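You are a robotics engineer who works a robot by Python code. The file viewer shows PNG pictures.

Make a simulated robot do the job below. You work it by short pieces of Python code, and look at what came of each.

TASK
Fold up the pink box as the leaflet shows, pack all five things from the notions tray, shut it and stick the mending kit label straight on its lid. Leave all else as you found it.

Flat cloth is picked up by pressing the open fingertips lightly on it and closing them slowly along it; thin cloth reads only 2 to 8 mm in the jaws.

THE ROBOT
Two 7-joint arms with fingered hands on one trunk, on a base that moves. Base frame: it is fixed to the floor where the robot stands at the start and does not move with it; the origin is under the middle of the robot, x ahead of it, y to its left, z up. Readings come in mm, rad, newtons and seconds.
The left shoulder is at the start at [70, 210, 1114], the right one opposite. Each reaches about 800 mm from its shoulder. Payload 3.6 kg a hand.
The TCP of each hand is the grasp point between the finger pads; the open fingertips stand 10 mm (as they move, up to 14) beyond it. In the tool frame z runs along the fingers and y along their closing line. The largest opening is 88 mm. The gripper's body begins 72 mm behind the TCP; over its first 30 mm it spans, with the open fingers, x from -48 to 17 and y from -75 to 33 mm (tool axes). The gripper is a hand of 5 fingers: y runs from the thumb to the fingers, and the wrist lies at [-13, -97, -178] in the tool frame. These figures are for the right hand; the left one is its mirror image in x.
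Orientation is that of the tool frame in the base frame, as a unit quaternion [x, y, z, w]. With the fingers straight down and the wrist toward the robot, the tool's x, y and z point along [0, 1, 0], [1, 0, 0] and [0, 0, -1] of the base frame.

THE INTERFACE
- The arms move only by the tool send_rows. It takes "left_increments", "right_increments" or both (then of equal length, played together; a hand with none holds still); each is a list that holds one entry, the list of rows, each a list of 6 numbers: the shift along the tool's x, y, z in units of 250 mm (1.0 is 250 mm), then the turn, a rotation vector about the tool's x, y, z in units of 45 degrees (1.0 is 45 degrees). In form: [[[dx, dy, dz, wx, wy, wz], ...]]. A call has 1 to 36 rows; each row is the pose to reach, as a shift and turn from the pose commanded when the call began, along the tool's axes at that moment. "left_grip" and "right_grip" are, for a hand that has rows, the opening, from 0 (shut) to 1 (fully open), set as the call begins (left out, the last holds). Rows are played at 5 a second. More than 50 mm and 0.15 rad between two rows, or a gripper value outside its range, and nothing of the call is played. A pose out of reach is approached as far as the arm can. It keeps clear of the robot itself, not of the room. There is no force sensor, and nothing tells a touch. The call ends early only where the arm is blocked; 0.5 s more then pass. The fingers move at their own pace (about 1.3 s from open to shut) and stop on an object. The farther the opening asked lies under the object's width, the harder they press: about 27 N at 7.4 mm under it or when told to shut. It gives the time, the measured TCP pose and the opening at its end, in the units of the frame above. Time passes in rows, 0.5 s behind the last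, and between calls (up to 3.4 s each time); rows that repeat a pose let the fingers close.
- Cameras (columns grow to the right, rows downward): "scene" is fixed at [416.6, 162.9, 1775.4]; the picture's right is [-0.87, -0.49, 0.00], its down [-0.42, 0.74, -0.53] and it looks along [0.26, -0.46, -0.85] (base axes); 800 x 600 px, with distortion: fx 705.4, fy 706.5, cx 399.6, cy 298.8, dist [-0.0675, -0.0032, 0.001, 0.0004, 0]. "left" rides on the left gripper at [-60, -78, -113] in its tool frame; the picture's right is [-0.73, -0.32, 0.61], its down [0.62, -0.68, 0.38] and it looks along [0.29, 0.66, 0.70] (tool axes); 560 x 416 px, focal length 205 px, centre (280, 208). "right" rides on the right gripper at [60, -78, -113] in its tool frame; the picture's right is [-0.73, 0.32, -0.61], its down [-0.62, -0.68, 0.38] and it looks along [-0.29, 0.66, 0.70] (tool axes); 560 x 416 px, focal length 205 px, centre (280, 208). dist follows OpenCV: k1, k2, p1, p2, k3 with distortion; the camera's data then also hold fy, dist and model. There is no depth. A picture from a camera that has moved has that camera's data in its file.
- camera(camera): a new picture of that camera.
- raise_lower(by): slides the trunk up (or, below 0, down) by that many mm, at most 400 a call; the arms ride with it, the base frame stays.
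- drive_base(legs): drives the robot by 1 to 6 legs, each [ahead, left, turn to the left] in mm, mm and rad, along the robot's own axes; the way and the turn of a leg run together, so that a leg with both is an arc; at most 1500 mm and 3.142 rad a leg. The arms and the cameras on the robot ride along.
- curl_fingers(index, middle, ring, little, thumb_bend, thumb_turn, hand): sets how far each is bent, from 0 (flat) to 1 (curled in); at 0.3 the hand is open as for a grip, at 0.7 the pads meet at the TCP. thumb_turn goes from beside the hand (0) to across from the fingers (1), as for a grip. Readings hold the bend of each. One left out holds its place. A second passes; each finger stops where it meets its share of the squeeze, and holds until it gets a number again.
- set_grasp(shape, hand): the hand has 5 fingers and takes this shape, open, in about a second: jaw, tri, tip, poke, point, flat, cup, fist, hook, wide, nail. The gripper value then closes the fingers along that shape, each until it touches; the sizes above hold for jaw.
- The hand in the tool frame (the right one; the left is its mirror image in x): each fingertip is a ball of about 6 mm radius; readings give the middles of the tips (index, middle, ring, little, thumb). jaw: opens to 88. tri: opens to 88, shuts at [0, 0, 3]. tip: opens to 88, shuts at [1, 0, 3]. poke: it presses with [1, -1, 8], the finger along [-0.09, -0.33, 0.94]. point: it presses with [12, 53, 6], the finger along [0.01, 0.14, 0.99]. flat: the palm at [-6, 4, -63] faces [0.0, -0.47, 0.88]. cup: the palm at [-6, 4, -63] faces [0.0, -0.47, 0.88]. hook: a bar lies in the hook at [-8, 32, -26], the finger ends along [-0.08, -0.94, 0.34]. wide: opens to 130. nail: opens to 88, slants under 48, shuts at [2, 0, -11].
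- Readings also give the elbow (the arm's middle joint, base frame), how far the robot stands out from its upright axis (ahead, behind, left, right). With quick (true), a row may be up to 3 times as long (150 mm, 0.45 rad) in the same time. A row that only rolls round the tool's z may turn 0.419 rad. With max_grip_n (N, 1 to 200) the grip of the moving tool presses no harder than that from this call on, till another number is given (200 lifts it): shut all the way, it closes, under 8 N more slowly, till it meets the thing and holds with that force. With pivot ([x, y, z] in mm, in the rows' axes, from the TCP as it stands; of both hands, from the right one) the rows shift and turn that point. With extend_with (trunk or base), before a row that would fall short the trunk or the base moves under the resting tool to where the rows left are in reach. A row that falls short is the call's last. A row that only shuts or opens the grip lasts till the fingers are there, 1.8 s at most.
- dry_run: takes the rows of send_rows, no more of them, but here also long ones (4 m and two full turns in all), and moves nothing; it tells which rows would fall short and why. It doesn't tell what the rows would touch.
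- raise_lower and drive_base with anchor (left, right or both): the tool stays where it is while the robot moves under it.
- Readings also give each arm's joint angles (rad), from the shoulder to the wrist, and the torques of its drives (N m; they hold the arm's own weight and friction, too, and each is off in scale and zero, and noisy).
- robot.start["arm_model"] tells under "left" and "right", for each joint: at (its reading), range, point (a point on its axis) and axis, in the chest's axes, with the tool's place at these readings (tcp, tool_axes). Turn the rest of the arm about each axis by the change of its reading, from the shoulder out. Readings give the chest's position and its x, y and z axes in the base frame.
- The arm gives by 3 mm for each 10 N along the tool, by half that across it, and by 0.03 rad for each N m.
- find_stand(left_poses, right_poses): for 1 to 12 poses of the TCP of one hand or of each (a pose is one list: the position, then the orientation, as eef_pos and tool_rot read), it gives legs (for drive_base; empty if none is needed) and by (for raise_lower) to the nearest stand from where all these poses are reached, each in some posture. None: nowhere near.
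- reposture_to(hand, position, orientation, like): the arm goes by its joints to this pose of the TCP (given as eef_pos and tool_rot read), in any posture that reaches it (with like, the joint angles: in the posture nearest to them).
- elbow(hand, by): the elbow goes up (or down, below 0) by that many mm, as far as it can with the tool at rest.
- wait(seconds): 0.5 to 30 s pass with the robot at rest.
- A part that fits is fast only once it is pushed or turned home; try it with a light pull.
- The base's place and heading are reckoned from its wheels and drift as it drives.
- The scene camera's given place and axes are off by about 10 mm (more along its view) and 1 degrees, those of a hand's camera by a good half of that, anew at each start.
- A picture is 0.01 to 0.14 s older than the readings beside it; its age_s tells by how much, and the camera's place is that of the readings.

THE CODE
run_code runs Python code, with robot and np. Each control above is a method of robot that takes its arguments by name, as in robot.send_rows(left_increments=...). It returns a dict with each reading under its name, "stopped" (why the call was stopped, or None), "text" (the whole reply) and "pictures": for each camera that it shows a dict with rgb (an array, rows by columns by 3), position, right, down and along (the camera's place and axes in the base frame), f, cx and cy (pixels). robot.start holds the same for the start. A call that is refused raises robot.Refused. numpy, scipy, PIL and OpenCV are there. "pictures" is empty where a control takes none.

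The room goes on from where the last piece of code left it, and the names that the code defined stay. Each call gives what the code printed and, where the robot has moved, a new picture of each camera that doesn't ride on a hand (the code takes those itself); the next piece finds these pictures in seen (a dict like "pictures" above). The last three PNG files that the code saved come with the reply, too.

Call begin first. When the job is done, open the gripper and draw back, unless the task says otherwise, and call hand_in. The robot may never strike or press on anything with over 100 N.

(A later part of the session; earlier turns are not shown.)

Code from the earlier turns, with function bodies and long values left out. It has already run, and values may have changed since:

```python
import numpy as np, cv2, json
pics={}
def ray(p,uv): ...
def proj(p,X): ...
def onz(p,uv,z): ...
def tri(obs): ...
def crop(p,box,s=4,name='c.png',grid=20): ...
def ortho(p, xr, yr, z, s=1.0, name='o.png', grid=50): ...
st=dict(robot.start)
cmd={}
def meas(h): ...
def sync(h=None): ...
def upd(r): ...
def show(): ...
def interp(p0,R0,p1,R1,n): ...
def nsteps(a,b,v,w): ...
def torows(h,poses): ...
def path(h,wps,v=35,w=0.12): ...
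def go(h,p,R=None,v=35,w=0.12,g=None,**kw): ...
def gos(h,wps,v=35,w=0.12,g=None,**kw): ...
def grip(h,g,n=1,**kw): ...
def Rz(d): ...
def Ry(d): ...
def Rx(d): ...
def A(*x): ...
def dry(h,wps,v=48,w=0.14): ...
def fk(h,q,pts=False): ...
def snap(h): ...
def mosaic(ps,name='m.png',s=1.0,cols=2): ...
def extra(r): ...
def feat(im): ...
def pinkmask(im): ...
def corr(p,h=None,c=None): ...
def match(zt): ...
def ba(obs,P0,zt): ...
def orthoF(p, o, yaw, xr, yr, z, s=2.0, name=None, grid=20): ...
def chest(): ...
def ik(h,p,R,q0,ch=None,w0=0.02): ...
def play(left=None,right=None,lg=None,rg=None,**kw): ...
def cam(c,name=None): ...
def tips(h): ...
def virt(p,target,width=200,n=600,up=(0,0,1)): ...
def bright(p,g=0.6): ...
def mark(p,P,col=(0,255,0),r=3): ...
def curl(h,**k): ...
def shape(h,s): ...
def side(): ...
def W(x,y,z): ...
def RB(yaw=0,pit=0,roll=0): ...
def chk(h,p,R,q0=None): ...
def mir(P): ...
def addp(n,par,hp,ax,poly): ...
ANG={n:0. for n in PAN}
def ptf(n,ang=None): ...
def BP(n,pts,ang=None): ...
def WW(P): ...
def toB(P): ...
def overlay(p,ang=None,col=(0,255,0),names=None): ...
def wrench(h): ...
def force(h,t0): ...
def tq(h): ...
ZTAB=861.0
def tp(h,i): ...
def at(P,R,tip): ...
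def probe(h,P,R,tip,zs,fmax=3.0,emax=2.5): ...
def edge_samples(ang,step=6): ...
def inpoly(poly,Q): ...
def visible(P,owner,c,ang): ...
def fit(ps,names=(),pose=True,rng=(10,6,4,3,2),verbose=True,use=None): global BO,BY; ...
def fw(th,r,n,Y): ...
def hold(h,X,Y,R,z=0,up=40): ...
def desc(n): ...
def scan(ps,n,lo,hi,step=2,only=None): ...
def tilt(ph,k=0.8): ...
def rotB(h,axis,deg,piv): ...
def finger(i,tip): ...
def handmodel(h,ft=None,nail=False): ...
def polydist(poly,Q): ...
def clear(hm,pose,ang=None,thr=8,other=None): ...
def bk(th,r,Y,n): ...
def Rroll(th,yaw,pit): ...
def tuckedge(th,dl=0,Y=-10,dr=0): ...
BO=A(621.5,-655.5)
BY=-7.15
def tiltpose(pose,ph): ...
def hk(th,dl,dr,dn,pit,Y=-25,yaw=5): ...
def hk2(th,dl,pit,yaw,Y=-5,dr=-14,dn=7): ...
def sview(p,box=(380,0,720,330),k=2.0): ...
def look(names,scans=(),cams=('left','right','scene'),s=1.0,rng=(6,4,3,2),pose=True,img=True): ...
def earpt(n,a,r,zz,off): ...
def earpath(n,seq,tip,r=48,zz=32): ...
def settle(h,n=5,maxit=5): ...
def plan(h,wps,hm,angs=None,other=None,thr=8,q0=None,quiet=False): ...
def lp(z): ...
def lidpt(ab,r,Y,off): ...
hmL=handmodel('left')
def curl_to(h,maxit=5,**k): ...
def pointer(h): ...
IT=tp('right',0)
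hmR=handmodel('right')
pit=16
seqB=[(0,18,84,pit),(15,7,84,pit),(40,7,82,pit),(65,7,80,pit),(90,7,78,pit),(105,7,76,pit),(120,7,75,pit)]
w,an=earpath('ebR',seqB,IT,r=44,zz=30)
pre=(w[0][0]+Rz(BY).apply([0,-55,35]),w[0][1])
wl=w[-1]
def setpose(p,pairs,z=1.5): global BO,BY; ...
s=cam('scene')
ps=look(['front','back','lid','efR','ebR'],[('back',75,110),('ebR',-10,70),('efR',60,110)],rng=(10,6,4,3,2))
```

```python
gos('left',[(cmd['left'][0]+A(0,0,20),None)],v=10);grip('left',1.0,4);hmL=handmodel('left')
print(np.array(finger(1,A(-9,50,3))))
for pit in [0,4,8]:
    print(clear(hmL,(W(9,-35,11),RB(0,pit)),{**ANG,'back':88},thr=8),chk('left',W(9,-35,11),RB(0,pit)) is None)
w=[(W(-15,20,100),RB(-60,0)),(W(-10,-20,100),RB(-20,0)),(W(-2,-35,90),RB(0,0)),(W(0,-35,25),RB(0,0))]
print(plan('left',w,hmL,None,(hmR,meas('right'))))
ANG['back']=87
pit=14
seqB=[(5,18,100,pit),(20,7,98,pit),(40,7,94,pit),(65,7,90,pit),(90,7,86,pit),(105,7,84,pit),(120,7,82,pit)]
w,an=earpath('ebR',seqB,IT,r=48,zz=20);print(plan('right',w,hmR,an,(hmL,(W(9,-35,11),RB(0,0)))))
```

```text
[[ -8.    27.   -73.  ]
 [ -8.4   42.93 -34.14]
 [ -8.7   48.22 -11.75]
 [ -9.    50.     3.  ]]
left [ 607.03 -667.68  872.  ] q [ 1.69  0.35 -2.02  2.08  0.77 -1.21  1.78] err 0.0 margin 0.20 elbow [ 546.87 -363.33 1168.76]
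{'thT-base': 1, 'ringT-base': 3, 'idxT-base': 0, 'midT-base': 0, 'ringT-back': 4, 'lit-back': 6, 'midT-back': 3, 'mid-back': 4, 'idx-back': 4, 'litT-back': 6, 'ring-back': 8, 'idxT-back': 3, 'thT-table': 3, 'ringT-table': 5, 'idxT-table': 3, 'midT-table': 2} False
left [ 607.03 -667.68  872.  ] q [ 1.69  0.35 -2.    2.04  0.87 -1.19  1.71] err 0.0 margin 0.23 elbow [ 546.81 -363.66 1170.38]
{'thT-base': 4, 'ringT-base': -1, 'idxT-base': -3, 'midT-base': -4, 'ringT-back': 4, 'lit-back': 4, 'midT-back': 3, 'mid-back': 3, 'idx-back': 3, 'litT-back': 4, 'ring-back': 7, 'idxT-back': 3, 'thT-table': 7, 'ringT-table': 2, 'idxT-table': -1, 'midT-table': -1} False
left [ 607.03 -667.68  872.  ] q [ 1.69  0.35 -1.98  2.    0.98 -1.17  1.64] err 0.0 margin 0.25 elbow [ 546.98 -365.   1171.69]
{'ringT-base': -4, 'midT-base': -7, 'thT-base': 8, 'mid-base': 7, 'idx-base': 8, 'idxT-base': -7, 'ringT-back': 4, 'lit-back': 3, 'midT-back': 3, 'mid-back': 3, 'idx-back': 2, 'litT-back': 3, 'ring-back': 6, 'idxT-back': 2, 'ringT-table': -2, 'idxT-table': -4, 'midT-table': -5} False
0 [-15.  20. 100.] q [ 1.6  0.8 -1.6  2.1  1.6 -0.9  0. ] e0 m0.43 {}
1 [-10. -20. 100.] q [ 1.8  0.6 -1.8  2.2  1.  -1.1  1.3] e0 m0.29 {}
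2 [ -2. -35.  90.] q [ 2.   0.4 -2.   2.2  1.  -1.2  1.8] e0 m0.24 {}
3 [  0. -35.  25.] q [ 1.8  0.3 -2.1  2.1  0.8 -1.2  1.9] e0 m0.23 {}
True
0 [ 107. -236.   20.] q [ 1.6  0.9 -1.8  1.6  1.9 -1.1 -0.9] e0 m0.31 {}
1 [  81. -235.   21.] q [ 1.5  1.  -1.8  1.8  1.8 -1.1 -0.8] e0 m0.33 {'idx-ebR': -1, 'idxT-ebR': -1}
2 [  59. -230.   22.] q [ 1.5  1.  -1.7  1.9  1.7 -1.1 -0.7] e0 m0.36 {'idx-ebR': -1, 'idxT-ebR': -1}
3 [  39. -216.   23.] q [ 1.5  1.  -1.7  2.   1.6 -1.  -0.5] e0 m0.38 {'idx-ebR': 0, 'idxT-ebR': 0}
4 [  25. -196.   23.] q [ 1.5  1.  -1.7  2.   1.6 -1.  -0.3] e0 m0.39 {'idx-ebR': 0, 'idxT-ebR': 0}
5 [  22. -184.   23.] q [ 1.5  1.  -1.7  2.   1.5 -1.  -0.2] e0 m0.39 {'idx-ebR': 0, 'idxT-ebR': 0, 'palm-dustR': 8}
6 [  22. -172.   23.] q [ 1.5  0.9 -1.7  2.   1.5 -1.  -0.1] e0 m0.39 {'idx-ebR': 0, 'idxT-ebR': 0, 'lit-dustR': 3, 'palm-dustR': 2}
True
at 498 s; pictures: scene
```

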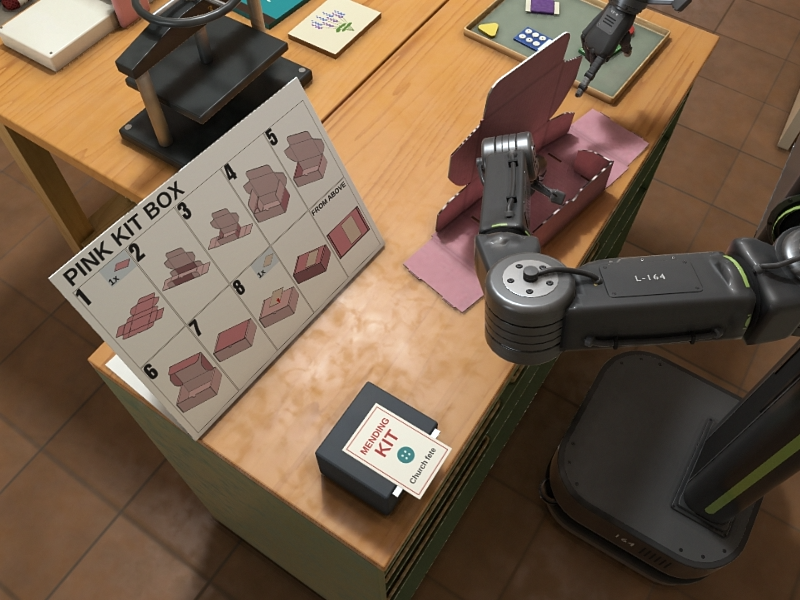

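```python
ANG['back']=92.4
gos('left',[(cmd['left'][0]+A(0,0,70),None),(W(-15,20,100),RB(-60,0))],v=25,g=0.55)
gos('left',[(W(-5,-20,100),RB(-20,0)),(W(15,-35,90),RB(0,0))],v=25);settle('left');hmL=handmodel('left');print(st['left_fingertips'])
ps=look(['front','back','ebR'],img=False)
print(np.array(finger(1,tp('left',1)*A(-1,1,1))),clear(hmL,(W(22,-35,12),RB(0,0))))
gos('left',[(W(18,-35,25),RB(0,0))],v=15);gos('left',[(W(22,-35,9),RB(0,0)),(W(30,-35,9),RB(0,0)),(W(30,-35,3),RB(0,0))],v=3)
ps=look(['front','back','ebR'],[('back',78,98)],img=True);show()
```

```text
[[-5.1, 29.5, 2.9], [8.8, 29.3, 2.8], [23.3, 31.0, -0.1], [35.7, 32.3, -9.7], [-0.4, -30.7, 2.4]]
fit BO [ 608.08 -631.58] BY -15.79 {'front': 91.6, 'back': 89.1, 'ebR': 10.1} n [100, 143, 208] med 0.48
[[ -8.    27.   -73.  ]
 [ -8.32  39.95 -33.05]
 [ -8.56  36.33 -10.33]
 [ -8.8   29.3    2.8 ]] {'thT-base': 0, 'ringT-base': 4, 'idxT-base': 1, 'midT-base': 1, 'ringT-back': 3, 'lit-back': 6, 'midT-back': 4, 'mid-back': 0, 'idx-back': 0, 'litT-back': 6, 'ring-back': 1, 'idxT-back': 4, 'mid-lid': 7, 'idx-lid': 8, 'thT-table': 3, 'ringT-table': 6, 'idxT-table': 3, 'midT-table': 3}
scan back 78.0 score 19.0 median 7.2
fit BO [ 612.14 -633.32] BY -14.62 {'front': 91.4, 'back': 78.3, 'ebR': 19.9} n [62, 134, 268] med 0.42
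left [ 623.9 -673.2  872.4] err [-3.52  0.22  8.4 ] rot [ 0.19 -0.43 -0.21] w 49.1 q [ 1.7   0.33 -2.04  2.    0.79 -1.16  1.75]
right [ 590.4 -884.2  963.3] err [-0.7   1.19  2.84] rot [ 0.01 -0.31 -0.09] w 118.7 q [ 2.02  1.06 -2.09  1.97  1.89 -1.04 -0.47]
at 508 s; pictures: scene, m.png
```

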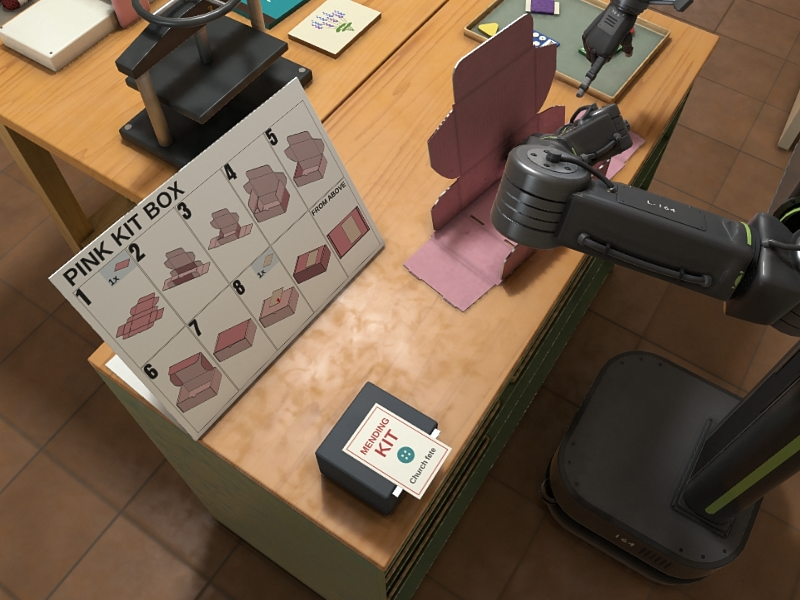

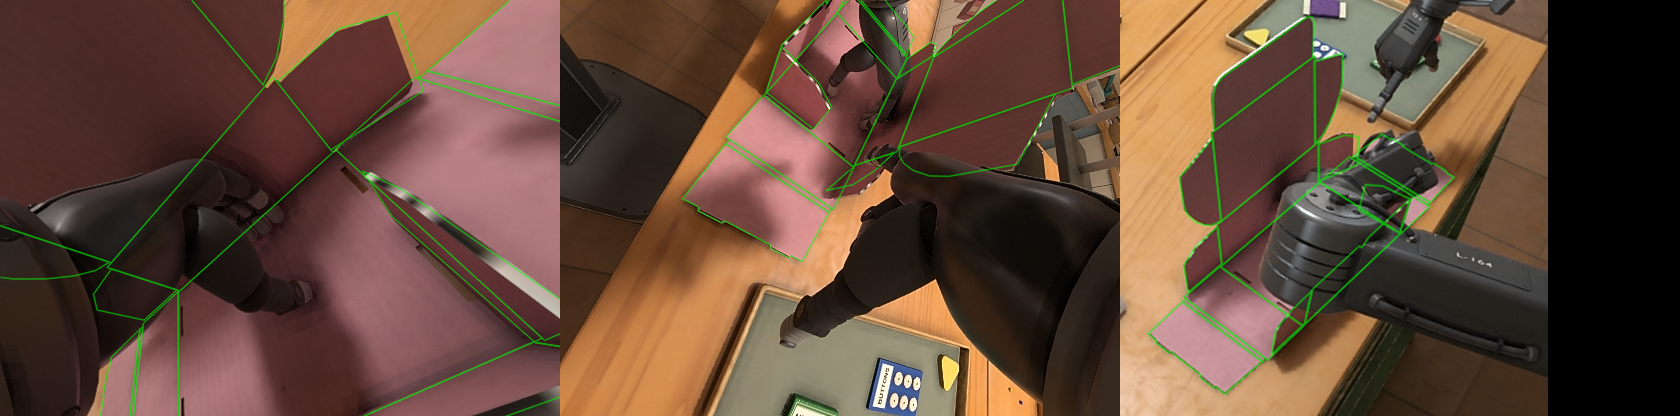

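```python
ANG['ebR']=13;ANG['back']=80;pit=14
seqB=[(12,18,100,pit),(20,7,98,pit),(40,7,94,pit),(65,7,90,pit),(90,7,86,pit),(105,7,84,pit),(120,7,82,pit)]
w,an=earpath('ebR',seqB,IT,r=48,zz=20);assert plan('right',w,hmR,an,(hmL,meas('left')))
pre=(w[0][0]+Rz(BY).apply([0,-45,35]),w[0][1]);print(clear(hmR,pre))
gos('right',[(pre[0]+A(-30,0,40),pre[1]),pre,w[0]],v=20)
gos('right',w[1:4],v=6);ANG['ebR']=62
ps=look(['back','ebR'],[('ebR',20,80)],img=True)
```

```text
0 [ 103. -237.   19.] q [ 1.6  0.9 -1.8  1.6  1.9 -1.1 -1. ] e0 m0.30 {'idx-ebR': 7}
1 [  83. -235.   22.] q [ 1.6  1.  -1.8  1.7  1.8 -1.1 -0.9] e0 m0.32 {'idx-ebR': -3, 'idxT-ebR': -3}
2 [  62. -230.   25.] q [ 1.5  1.  -1.7  1.8  1.8 -1.1 -0.7] e0 m0.34 {'idx-ebR': -2, 'idxT-ebR': -2}
3 [  42. -216.   28.] q [ 1.5  1.  -1.7  1.9  1.7 -1.  -0.5] e0 m0.37 {'idx-ebR': -1, 'idxT-ebR': -1}
4 [  28. -196.   29.] q [ 1.5  1.  -1.7  2.   1.6 -1.  -0.4] e0 m0.38 {'idx-ebR': 0, 'idxT-ebR': 0}
5 [  25. -184.   29.] q [ 1.5  1.  -1.7  2.   1.6 -1.  -0.3] e0 m0.38 {'idx-ebR': 1, 'idxT-ebR': 0}
6 [  25. -172.   28.] q [ 1.5  0.9 -1.7  2.   1.5 -1.  -0.2] e0 m0.39 {'idx-ebR': 1, 'idxT-ebR': 0}
{}
scan ebR 66.0 score 5.5 median 2.7
fit BO [ 612.11 -634.12] BY -14.71 {'back': 75.7, 'ebR': 70.4} n [75, 143, 272] med 0.48
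at 515 s; pictures: scene, m.png
```

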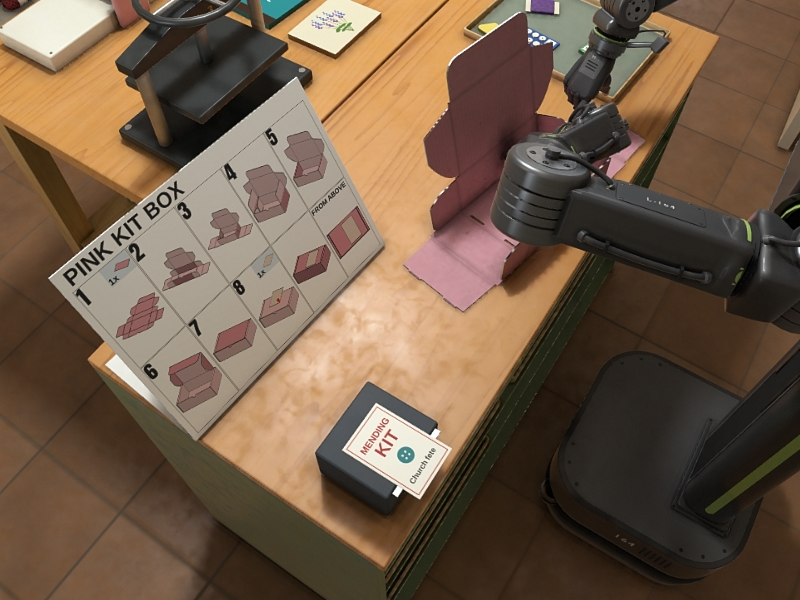

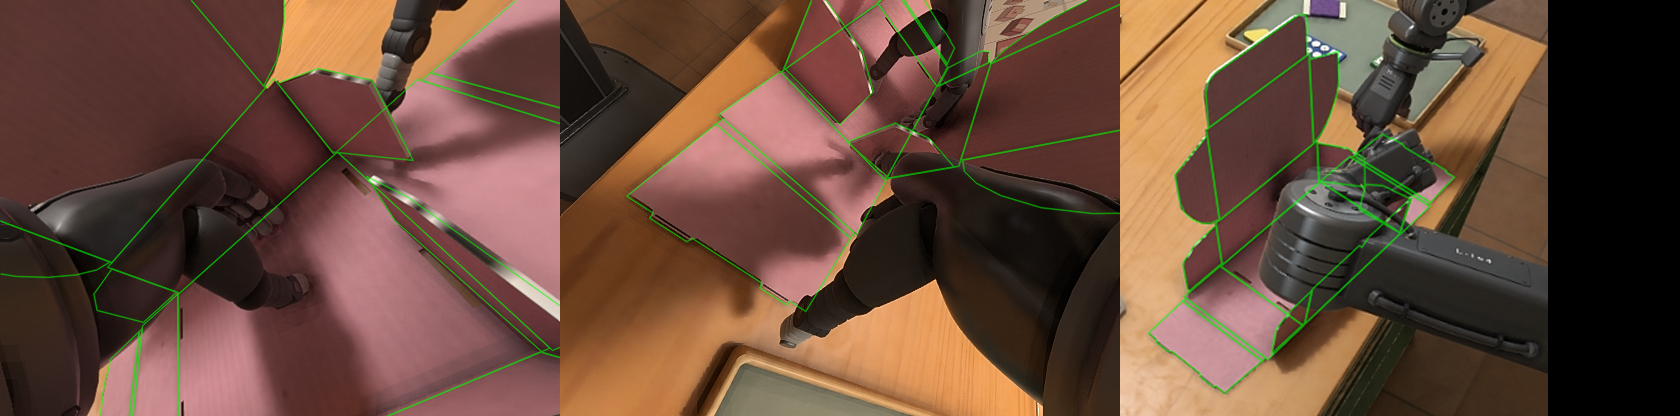

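```python
ANG['back']=77
w,an=earpath('ebR',[(80,7,88,14),(95,7,86,14),(108,7,84,14),(120,7,82,14)],IT,r=48,zz=20)
gos('right',w,v=6);ANG['ebR']=120
ps=look(['back','ebR'],[('ebR',100,135)],img=False)
wl=w[-1];gos('right',[(wl[0]+Rz(BY).apply([-2,-22,0]),wl[1]),(wl[0]+Rz(BY).apply([-2,-50,10]),wl[1]),(wl[0]+Rz(BY).apply([-20,-60,60]),wl[1])],v=10)
ps=look(['front','back','efR','ebR'],[('ebR',60,110)],img=True)
```

```text
scan ebR 130.0 score 3.0 median 2.0
fit BO [ 612.58 -633.66] BY -14.61 {'back': 75.6, 'ebR': 129.0} n [81, 108, 260] med 0.48
scan ebR 86.0 score 5.7 median 3.0
fit BO [ 612.85 -633.46] BY -14.60 {'front': 89.9, 'back': 75.7, 'efR': 91.8, 'ebR': 85.8} n [75, 178, 277] med 0.49
at 521 s; pictures: scene, m.png
```

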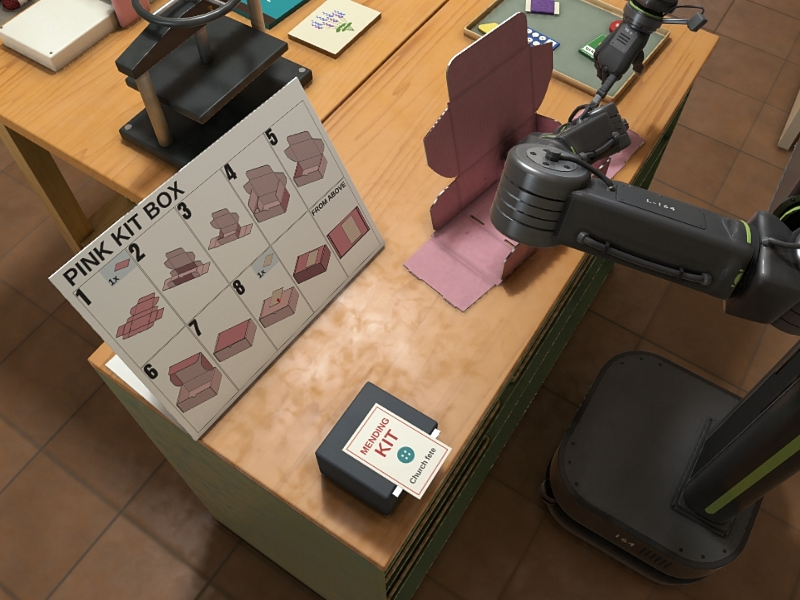

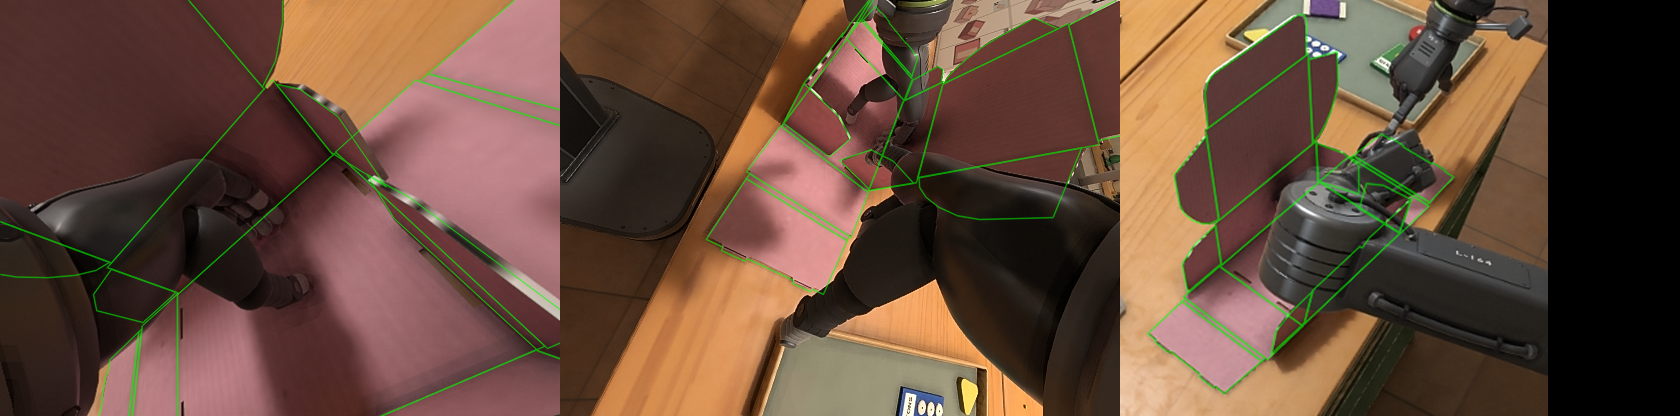

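```python
gos('left',[(W(18,-35,16),RB(0,0)),(W(10,-35,100),RB(0,0)),(W(-10,140,160),RB(-20,5))],v=20)
gos('right',[(W(-20,-200,160),RB(40,10))]);shape('right','jaw');grip('right',0.5,5)
r=upd(robot.drive_base(legs=[[-50,0,0]]));print(r['robot x, y, heading']);sync()
ps=look(['front','back','lid','efR','ebR'],img=False)
def movebox(h,to,yaw,Y=None,pit=0,r=50,n=6,lift=2,release=True):
    global BO,BY
    g=1 if h=='left' else -1;Y=g*35 if Y is None else Y
    Rg=RB(-g*4,pit);th=ANG['front']
    grip(h,0.5,3);gos(h,[(fw(th,120,0,Y),Rg),(fw(th,r,0,Y),Rg)],v=20)
    grip(h,0,6,max_grip_n=14)
    pl=toB(cmd[h][0]);BO0=BO.copy();BY0=BY;wps=[]
    for s_ in np.linspace(0,1,n+1):
        BO=BO0+(np.array(to,float)-BO0)*s_;BY=BY0+(yaw-BY0)*s_
        wps.append((WW(pl+A(0,0,lift)),RB(-g*4,pit)))
    wps.append((WW(pl),RB(-g*4,pit)))
    gos(h,wps,v=8,w=0.03)
    if release:
        grip(h,0.5,4,max_grip_n=200);go(h,cmd[h][0]+A(0,0,70),v=20)
chk('right',fw(90,50,0,-35),RB(4,0))
movebox('right',(612,-648),3)
gos('right',[(W(-30,-130,150),RB(20,10))])
ps=look(['front','back','lid','efR','ebR'],rng=(14,10,6,4,3,2))
```

```text
[111.0, -627.8, -0.065]
fit BO [ 612.08 -635.53] BY -14.64 {'front': 90.5, 'back': 80.3, 'lid': -0.6, 'efR': 90.7, 'ebR': 85.1} n [222, 157, 263] med 0.49
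right [ 536.18 -651.88  912.  ] q [ 2.01  0.14 -2.17  2.13  1.07 -1.24  2.24] err 0.0 margin 0.18 elbow [ 448.49 -880.08 1265.92]
fit BO [ 617.9  -656.17] BY -3.33 {'front': 88.3, 'back': 82.6, 'lid': -1.1, 'efR': 92.7, 'ebR': 85.7} n [194, 151, 292] med 0.44
at 548 s; pictures: scene, m.png
```

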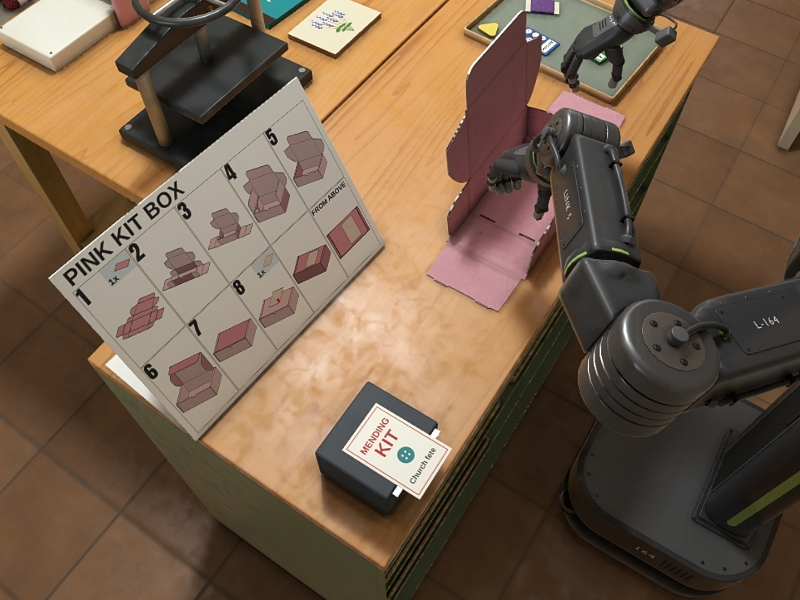

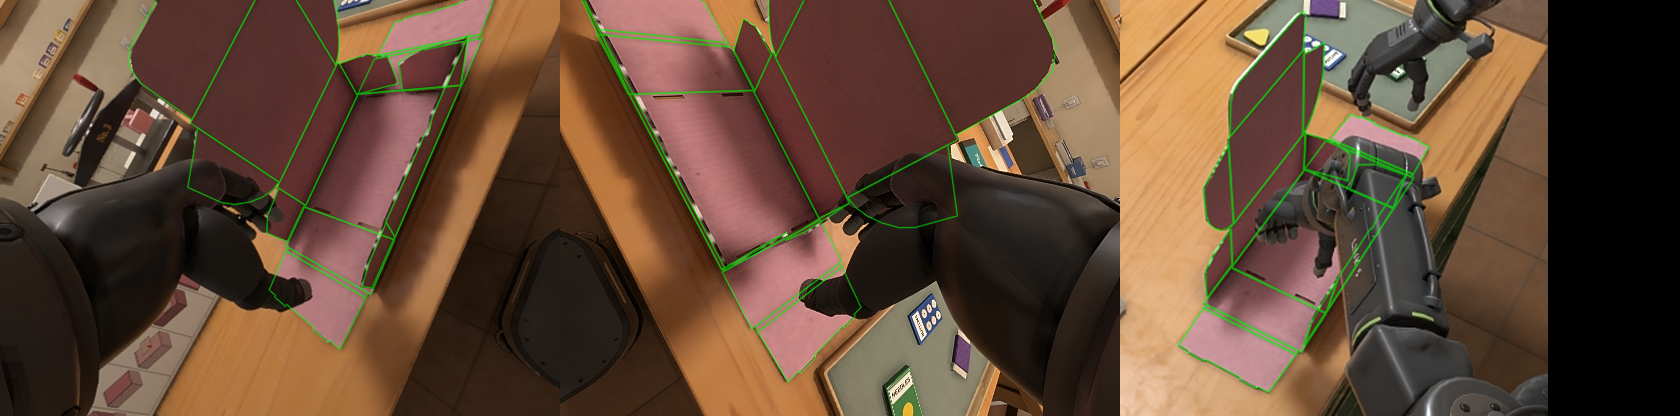

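```python
grip('right',1.0,6);hmR=handmodel('right')
print(clear(hmR,(W(-8,-10,11),RB(82,-0.5))));chk('right',W(-8,-10,11),RB(82,-0.5))
gos('left',[(W(-40,230,150),RB(-60,10))])
gos('right',[(W(-8,-10,115),RB(82,-0.5))],v=25)
hold('right',-8,-10,RB(82,-0.5),z=1,up=60)
pointer('left');IL=tp('left',0);hmL=handmodel('left')
ps=look(['front','back','lid','efR','ebR'],img=False)
pit=14
seqF=[(0,18,72,pit),(15,7,74,pit),(40,7,76,pit),(65,7,80,pit),(90,7,84,pit),(105,7,86,pit),(118,7,88,pit)]
wF,an=earpath('efL',seqF,IL,r=48,zz=20);print(plan('left',wF,hmL,an,(hmR,meas('right'))))
seqB=[(0,18,96,pit),(15,7,96,pit),(40,7,94,pit),(65,7,90,pit),(90,7,86,pit),(105,7,84,pit),(118,7,82,pit)]
wB,an=earpath('ebL',seqB,IL,r=48,zz=20);print(plan('left',wB,hmL,an,(hmR,meas('right'))))
N,P,Rr_=hmL;Pw=wB[0][0]+wB[0][1].apply(P);print((Pw[:,0]+Rr_).max(),Pw[-4:])
```

```text
{'thT-base': 0, 'ringT-base': 2, 'idxT-base': 1, 'midT-base': -2, 'thT-table': 3, 'ringT-table': 4, 'idxT-table': 4, 'midT-table': 1}
right [ 609.33 -665.69  872.  ] q [ 1.39  0.55 -1.63  1.63  1.69 -0.82 -0.48] err 0.0 margin 0.59 elbow [ 429.18 -995.98 1096.1 ]
left [[-10.1, 81.0, -21.2], [7.7, -9.5, -40.9], [20.2, -11.5, -46.0], [29.8, -10.7, -50.0], [0.1, -50.1, 1.2]] [0.0, 0.95, 0.95, 0.95, 0.3, 0.97]
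fit BO [ 617.38 -657.06] BY -3.36 {'front': 89.3, 'back': 82.3, 'lid': -0.9, 'efR': 102.0, 'ebR': 85.7} n [191, 117, 281] med 0.45
0 [-104.  236.   20.] q [ 1.5  1.3 -1.7  2.1  1.6 -1.  -0.4] e0 m0.40 {}
1 [-77. 236.  21.] q [ 1.4  1.2 -1.7  2.   1.6 -1.  -0.5] e0 m0.37 {'idx-efL': -1, 'idxT-efL': -1}
2 [-55. 230.  21.] q [ 1.4  1.1 -1.7  1.9  1.7 -1.1 -0.6] e0 m0.35 {'idx-efL': -1, 'idxT-efL': -1}
3 [-34. 216.  21.] q [ 1.5  1.  -1.7  1.8  1.7 -1.1 -0.7] e0 m0.33 {'idx-efL': -1, 'idxT-efL': -1}
4 [-20. 196.  21.] q [ 1.5  0.9 -1.7  1.7  1.8 -1.1 -0.7] e0 m0.32 {'idx-efL': -1, 'idxT-efL': -1}
5 [-17. 184.  21.] q [ 1.5  0.9 -1.7  1.7  1.8 -1.1 -0.8] e0 m0.32 {'idx-efL': 0, 'idxT-efL': 0}
6 [-17. 173.  21.] q [ 1.5  0.9 -1.7  1.7  1.8 -1.1 -0.8] e0 m0.32 {'idx-efL': 0, 'idxT-efL': 0}
True
0 [109. 235.  18.] q [ 1.5  0.5 -1.8  0.8  2.1 -1.3 -1.5] e0 m0.11 {'idx-ebL': 7}
1 [ 85. 235.  21.] q [ 1.5  0.6 -1.8  1.   2.1 -1.3 -1.4] e0 m0.16 {'idx-ebL': -2, 'idxT-ebL': -2}
2 [ 63. 229.  24.] q [ 1.6  0.7 -1.8  1.2  2.  -1.2 -1.3] e0 m0.21 {'idx-ebL': -2, 'idxT-ebL': -2}
3 [ 42. 215.  26.] q [ 1.6  0.8 -1.8  1.4  2.  -1.1 -1.1] e0 m0.27 {'idx-ebL': -1, 'idxT-ebL': -1}
4 [ 29. 196.  27.] q [ 1.5  0.8 -1.8  1.5  1.9 -1.1 -0.9] e0 m0.31 {'idx-ebL': -1, 'idxT-ebL': -1}
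5 [ 26. 184.  27.] q [ 1.5  0.8 -1.7  1.5  1.9 -1.1 -0.8] e0 m0.32 {'idx-ebL': 0, 'idxT-ebL': 0}
6 [ 25. 173.  26.] q [ 1.5  0.8 -1.7  1.5  1.8 -1.1 -0.8] e0 m0.33 {'idx-ebL': 0, 'idxT-ebL': 0, 'lit-dustL': 6, 'palm-dustL': 7}
True
807.7142947663647 [[ 758.88 -391.5  1048.06]
 [ 760.71 -380.35 1075.1 ]
 [ 686.07 -365.88 1016.89]
 [ 713.15 -373.77 1030.47]]
at 574 s; pictures: scene
```

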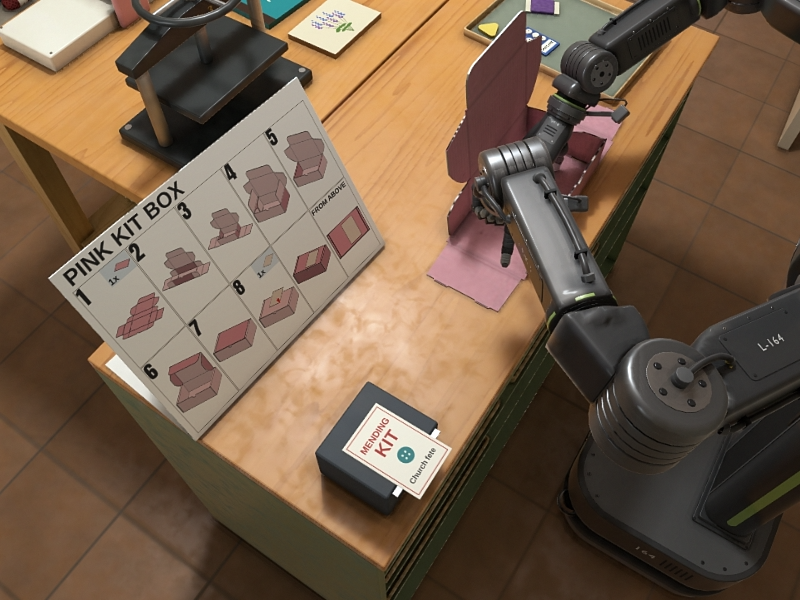

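```python
s=ps[2];LBR=onz(s,(385,245),ZTAB);LBL=onz(s,(197,438),ZTAB);print(LBR,LBL)
ex_=(LBR-LBL)/np.linalg.norm(LBR-LBL)
o_,d_=ray(s,(297,76));t_=((LBR-o_)@ex_)/(d_@ex_);LTR=o_+d_*t_;print(LTR)
ey_=(LTR-LBR)/np.linalg.norm(LTR-LBR);LM=np.stack([ex_,ey_,np.cross(ex_,ey_)],1);LW=np.linalg.norm(LBR-LBL);LH=np.linalg.norm(LTR-LBR)
clear0=clear
def clear(hm,pose,ang=None,thr=8,other=None):
    out=clear0(hm,pose,ang,thr,other);N,P,Rr=hm;Pw=pose[0]+pose[1].apply(P)
    d=polydist(A([0,0],[LW,0],[LW,LH],[0,LH]),(Pw-LBL)@LM)-Rr
    if d.min()<30: out['LEAFLET '+N[d.argmin()]]=round(float(d.min()))
    return out
print(clear(hmL,wB[0]))
pre=(wF[0][0]+Rz(BY).apply([0,20,80]),wF[0][1])
gos('left',[pre,wF[0]],v=20);gos('left',wF[1:4],v=6);ANG['efL']=65
ps=look(['front','efL'],[('efL',20,80)],img=False)
assert ANG['efL']>50
gos('left',wF[4:],v=6);ANG['efL']=120
ps=look(['front','efL'],[('efL',100,135)],img=False)
wl=wF[-1];gos('left',[(wl[0]+Rz(BY).apply([2,22,0]),wl[1]),(wl[0]+Rz(BY).apply([2,50,10]),wl[1]),(wl[0]+Rz(BY).apply([10,70,60]),wl[1])],v=10)
ps=look(['front','back','efR','ebR','efL'],[('efL',60,110),('efR',70,110)],img=True)
```

```text
[ 780.24 -426.32  861.  ] [842.61 -15.19 861.  ]
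[ 928.06 -448.74 1126.08]
{'idx-ebL': 7}
scan efL 74.0 score 5.3 median 3.5
fit BO [ 617.76 -657.  ] BY -3.50 {'front': 89.5, 'efL': 72.4} n [79, 94, 279] med 0.47
scan efL 122.0 score 5.1 median 4.2
fit BO [ 618.45 -656.57] BY -3.37 {'front': 86.2, 'efL': 118.5} n [148, 94, 294] med 0.49
scan efL 86.0 score 7.4 median 4.7
scan efR 94.0 score 2.9 median 2.5
fit BO [ 618.93 -656.78] BY -3.27 {'front': 84.2, 'back': 82.7, 'efR': 98.7, 'ebR': 85.7, 'efL': 85.5} n [135, 94, 268] med 0.47
at 592 s; pictures: scene, m.png
```

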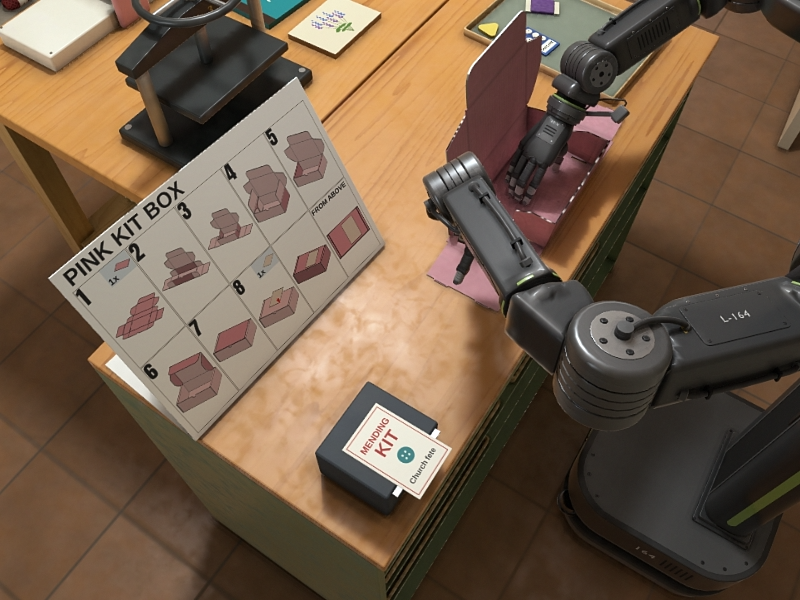

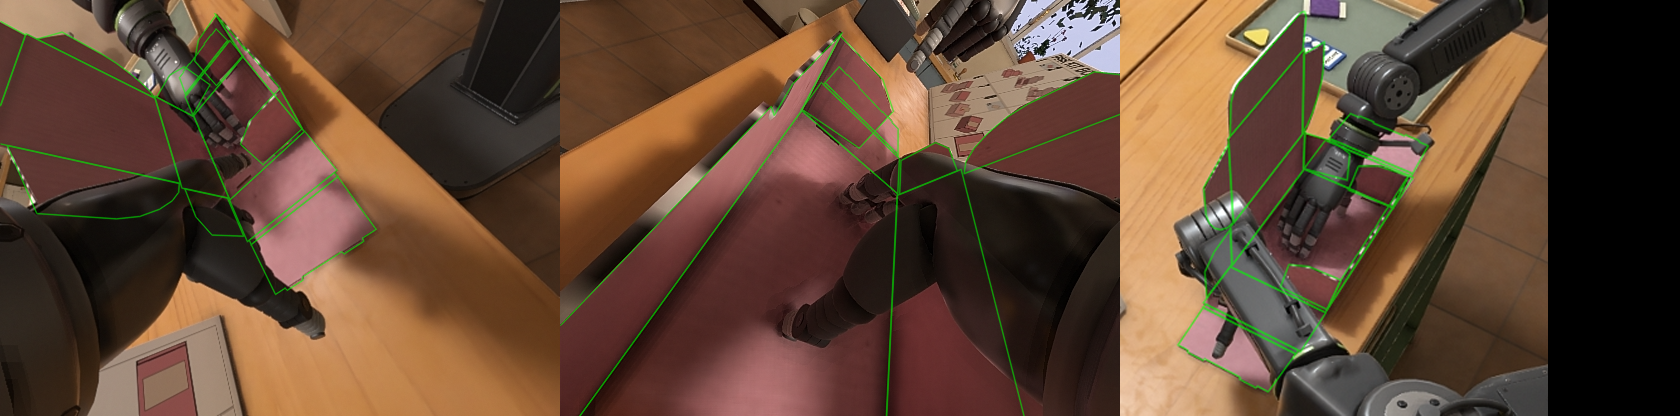

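```python
ANG['efR']=92
wB,an=earpath('ebL',seqB,IL,r=48,zz=18)
pre=(wB[0][0]+Rz(BY).apply([0,45,35]),wB[0][1]);pre0=(pre[0]+A(-40,0,25),pre[1]);print(clear(hmL,pre),clear(hmL,pre0));assert plan('left',[pre0,pre]+wB,hmL,quiet=True)
gos('left',[pre0,pre,wB[0]],v=20);gos('left',wB[1:3],v=6);ANG['ebL']=42
ps=look(['back','ebL'],[('ebL',0,60),('back',75,98)],img=False)
assert ANG['ebL']>28
gos('left',wB[3:],v=6);ANG['ebL']=120
ps=look(['back','ebL'],[('ebL',100,135)],img=False)
wl=wB[-1];gos('left',[(wl[0]+Rz(BY).apply([-2,22,0]),wl[1]),(wl[0]+Rz(BY).apply([-2,50,10]),wl[1]),(wl[0]+Rz(BY).apply([-20,70,60]),wl[1])],v=10)
ps=look(['front','back','efL','ebL'],[('ebL',60,110),('back',75,98)],img=True)
```

```text
{} {}
scan ebL 32.0 score 2.6 median 1.9
scan back 93.0 score 20.5 median 6.6
fit BO [ 618.87 -656.88] BY -3.26 {'back': 92.8, 'ebL': 28.0} n [90, 69, 268] med 0.47
Traceback (most recent call last):
  File "code71", line 7, in <module>
    assert ANG['ebL']>28
           ^^^^^^^^^^^^^
AssertionError
at 600 s; pictures: scene
```

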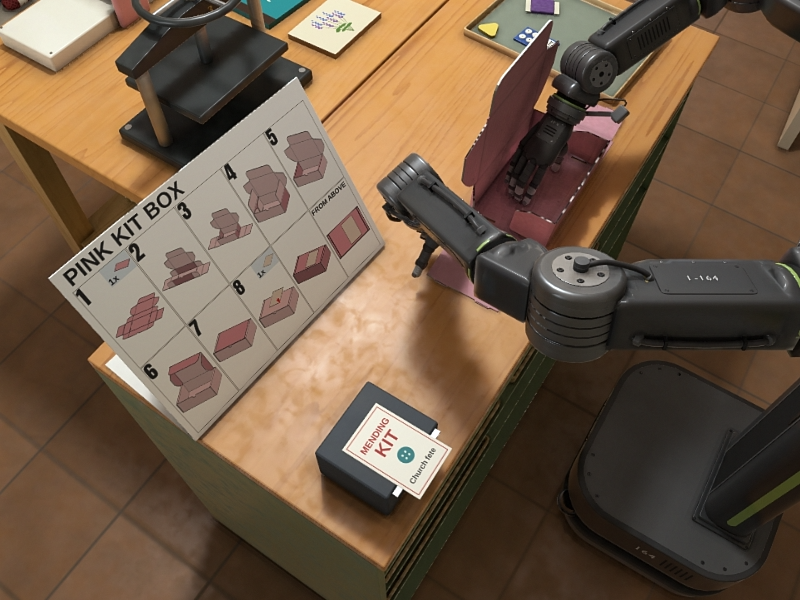

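```python
ANG['back']=91
w,an=earpath('ebL',[(45,7,94,14),(55,7,92,14),(65,7,90,14)],IL,r=48,zz=20)
gos('left',w,v=5);ANG['ebL']=62
ps=look(['back','ebL'],[('ebL',20,80)],img=True);show()
```

```text
scan ebL 66.0 score 3.1 median 2.2
fit BO [ 618.39 -656.56] BY -3.64 {'back': 89.4, 'ebL': 70.1} n [72, 70, 250] med 0.50
left [ 671.9 -444.4  880.5] err [ 2.35 -0.34 -0.31] rot [0.14 0.05 0.03] w 118.6 q [ 1.66  0.75 -1.99  1.37  2.09 -1.03 -1.14]
right [ 612.2 -665.8  871.7] err [ 2.87 -0.11  9.7 ] rot [ 0.94 -0.62 -0.03] w 78.2 q [ 1.55  0.51 -1.91  1.61  1.9  -0.61 -0.58]
at 604 s; pictures: scene, m.png
```

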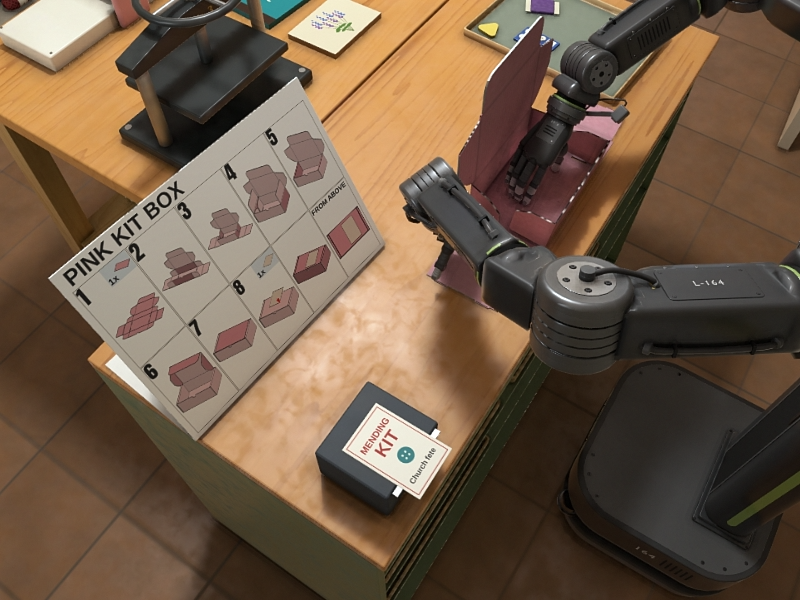

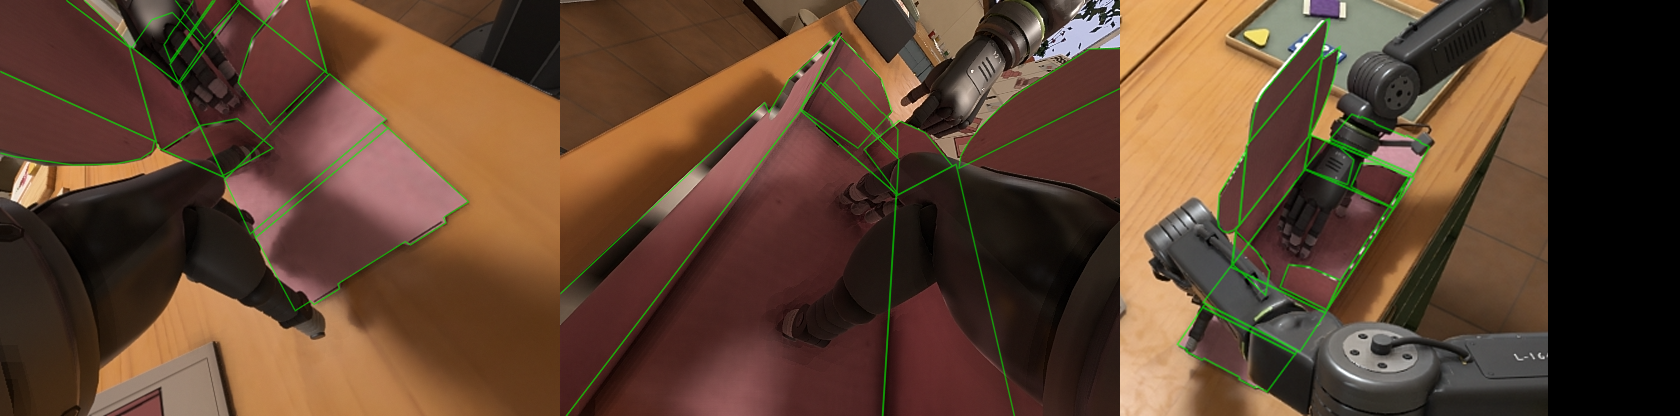

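```python
ANG['back']=88
w,an=earpath('ebL',[(80,7,88,14),(95,7,86,14),(108,7,84,14),(119,7,80,10)],IL,r=48,zz=20)
plan('left',w,hmL,an,(hmR,meas('right')))
gos('left',w,v=6);ANG['ebL']=120
ps=look(['back','ebL'],[('ebL',100,135)],img=False)
wl=w[-1];gos('left',[(wl[0]+Rz(BY).apply([-2,22,0]),wl[1]),(wl[0]+Rz(BY).apply([-4,50,10]),wl[1]),(wl[0]+Rz(BY).apply([-30,70,60]),wl[1])],v=10)
ps=look(['front','back','efL','ebL'],[('ebL',60,110),('back',75,98)],img=True)
```

```text
0 [ 31. 204.  22.] q [ 1.5  0.8 -1.8  1.4  1.9 -1.1 -1. ] e0 m0.30 {'idx-ebL': -1, 'idxT-ebL': -1}
1 [ 26. 192.  22.] q [ 1.5  0.8 -1.7  1.5  1.9 -1.1 -0.9] e0 m0.32 {'idx-ebL': -1, 'idxT-ebL': -1}
2 [ 24. 181.  22.] q [ 1.5  0.8 -1.7  1.5  1.8 -1.1 -0.8] e0 m0.33 {'idx-ebL': 0, 'idxT-ebL': 0, 'lit-dustL': 7, 'palm-dustL': 5}
3 [ 20. 172.  16.] q [ 1.4  0.8 -1.7  1.5  1.8 -1.  -0.8] e0 m0.40 {'idx-ebL': 1, 'idxT-ebL': 0, 'palm-dustL': 7}
scan ebL 116.0 score 2.5 median 1.7
fit BO [ 618.33 -657.22] BY -3.46 {'back': 85.6, 'ebL': 110.7} n [87, 87, 258] med 0.49
scan ebL 90.0 score 3.7 median 2.0
scan back 83.0 score 20.6 median 7.9
fit BO [ 618.73 -655.9 ] BY -3.28 {'front': 84.0, 'back': 82.5, 'efL': 86.0, 'ebL': 88.0} n [150, 84, 283] med 0.47
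at 614 s; pictures: scene, m.png
```

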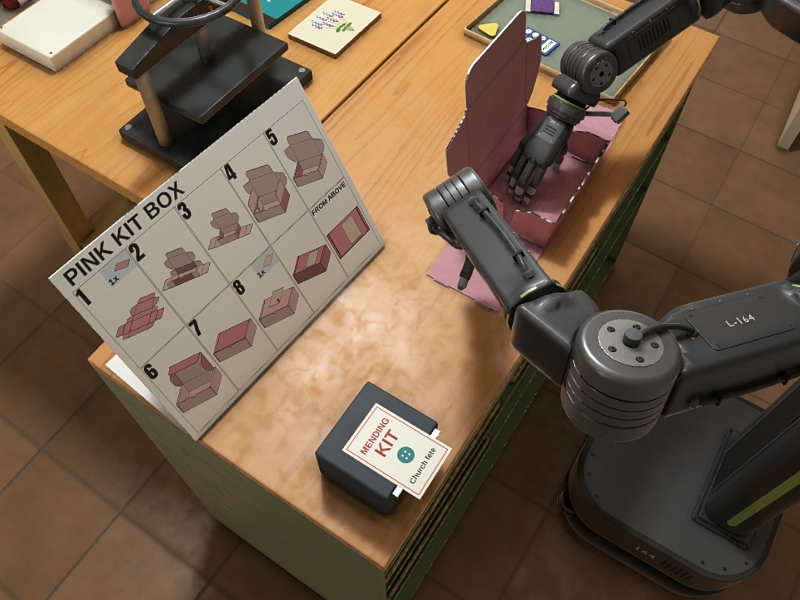

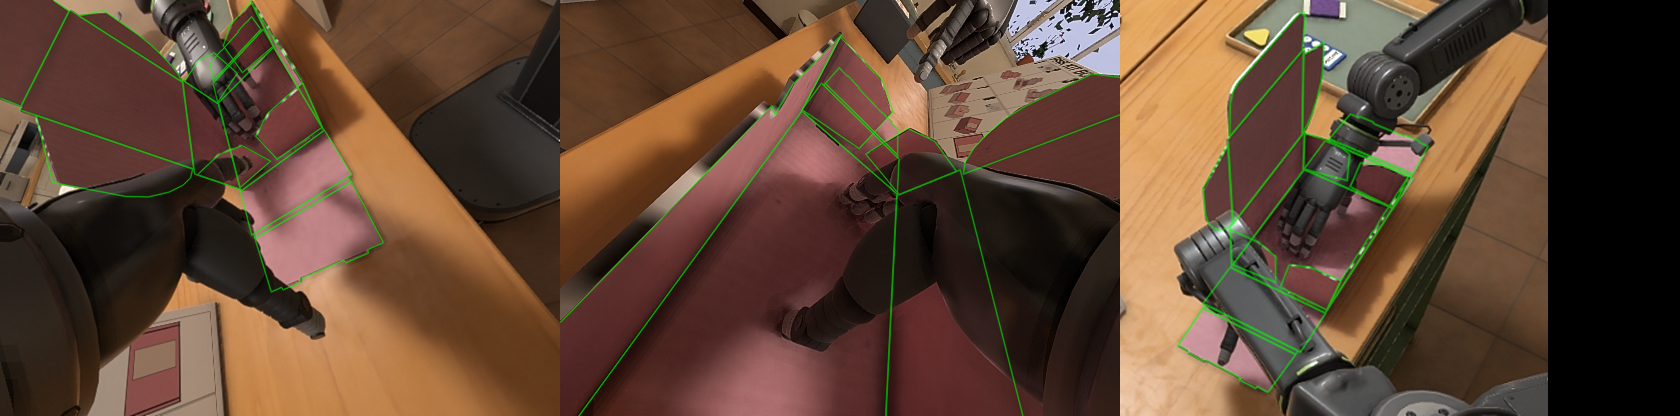

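```python
Sc=corr(pics['scene'],'scene');Lc=corr(pics['left'],'left');Rc=corr(pics['right'],'right')
mosaic([crop(Sc,(300,370,470,530),3.4,'c.png'),crop(Lc,(390,90,560,250),3.4,'c.png'),crop(Rc,(0,10,200,170),3.4,'c.png')],'c.png',cols=3)
```

```text
at 614 s; pictures: none, as the robot has not moved
```

View /workdir/runs/start0/c.png

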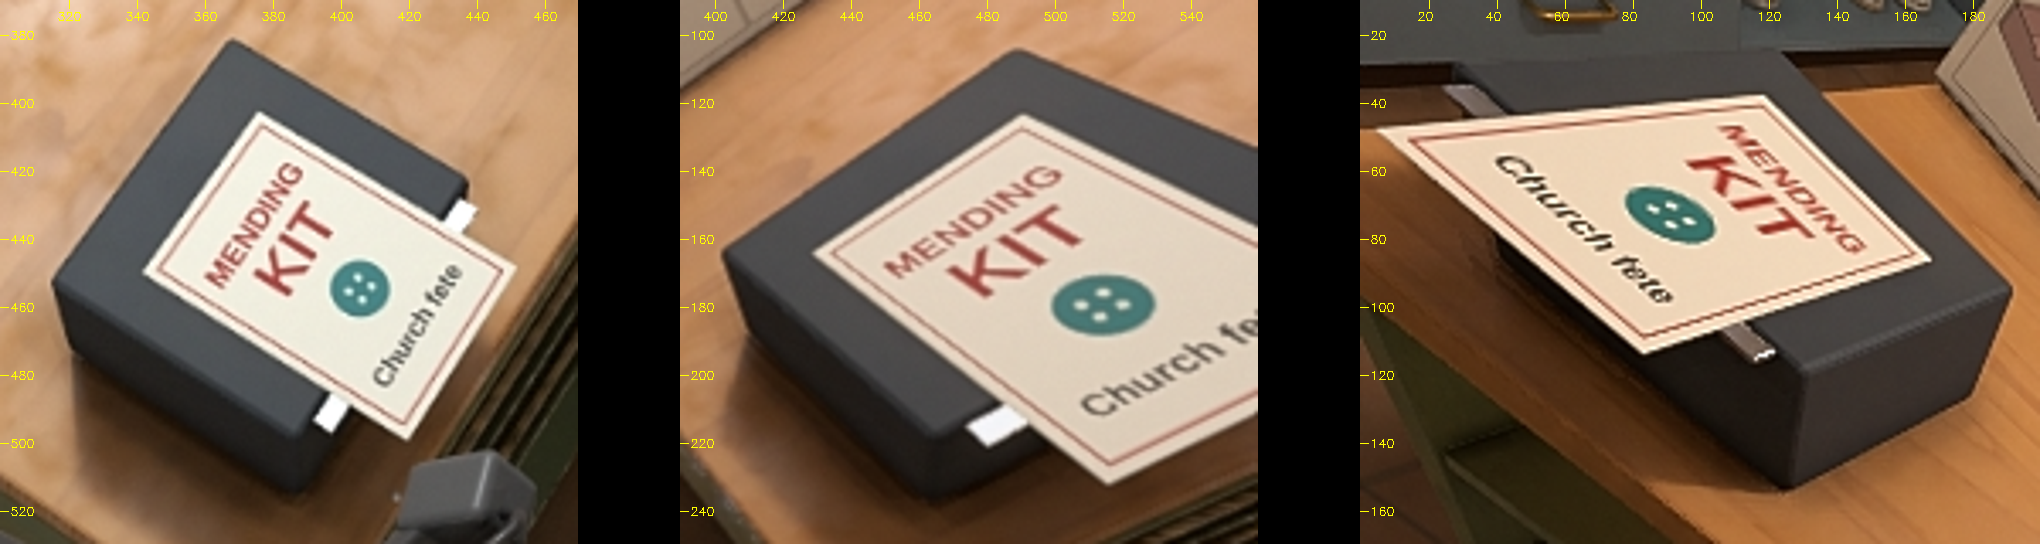

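```python
for nm,o in dict(FRt=[(368,381),(489,104),(191,95)],FLt=[(315,453),(402,165),(123,24)],NRt=[(437,424),None,(130,118)],NLt=[(387,498),(463,218),None],
   lFR=[(375.5,402.5),(490.5,123),(167.5,86)],lFL=[(341.5,449.5),(429,164),(118,37.5)],lNL=[(419.5,499),(516,232),(4.5,47.5)],lNR=[(451.5,447.5),None,(83.5,114)]).items():
    print(nm,tri([(p,u) for p,u in zip([Sc,Lc,Rc],o) if u]))
print(onz(Rc,(125,154),ZTAB),onz(Rc,(180,126),ZTAB))
```

```text
FRt (array([ 661.02, -174.63,  931.27]), [1.8, 0.9, 1.0])
FLt (array([668.53, -56.88, 931.77]), [1.7, 3.2, 1.7])
NRt (array([ 554.99, -166.67,  933.11]), [0.7, 0.7])
NLt (array([565.78, -55.17, 916.39]), [1.7, 1.7])
lFR (array([ 636.52, -152.21,  934.6 ]), [1.2, 0.9, 0.4])
lFL (array([641.09, -76.2 , 934.58]), [1.8, 1.5, 0.4])
lNL (array([526.68, -69.09, 935.05]), [1.6, 1.8, 0.2])
lNR (array([ 523.05, -146.11,  934.94]), [0.9, 0.9])
[ 554.77 -167.61  861.  ] [ 661.94 -175.32  861.  ]
at 614 s; pictures: none, as the robot has not moved
```

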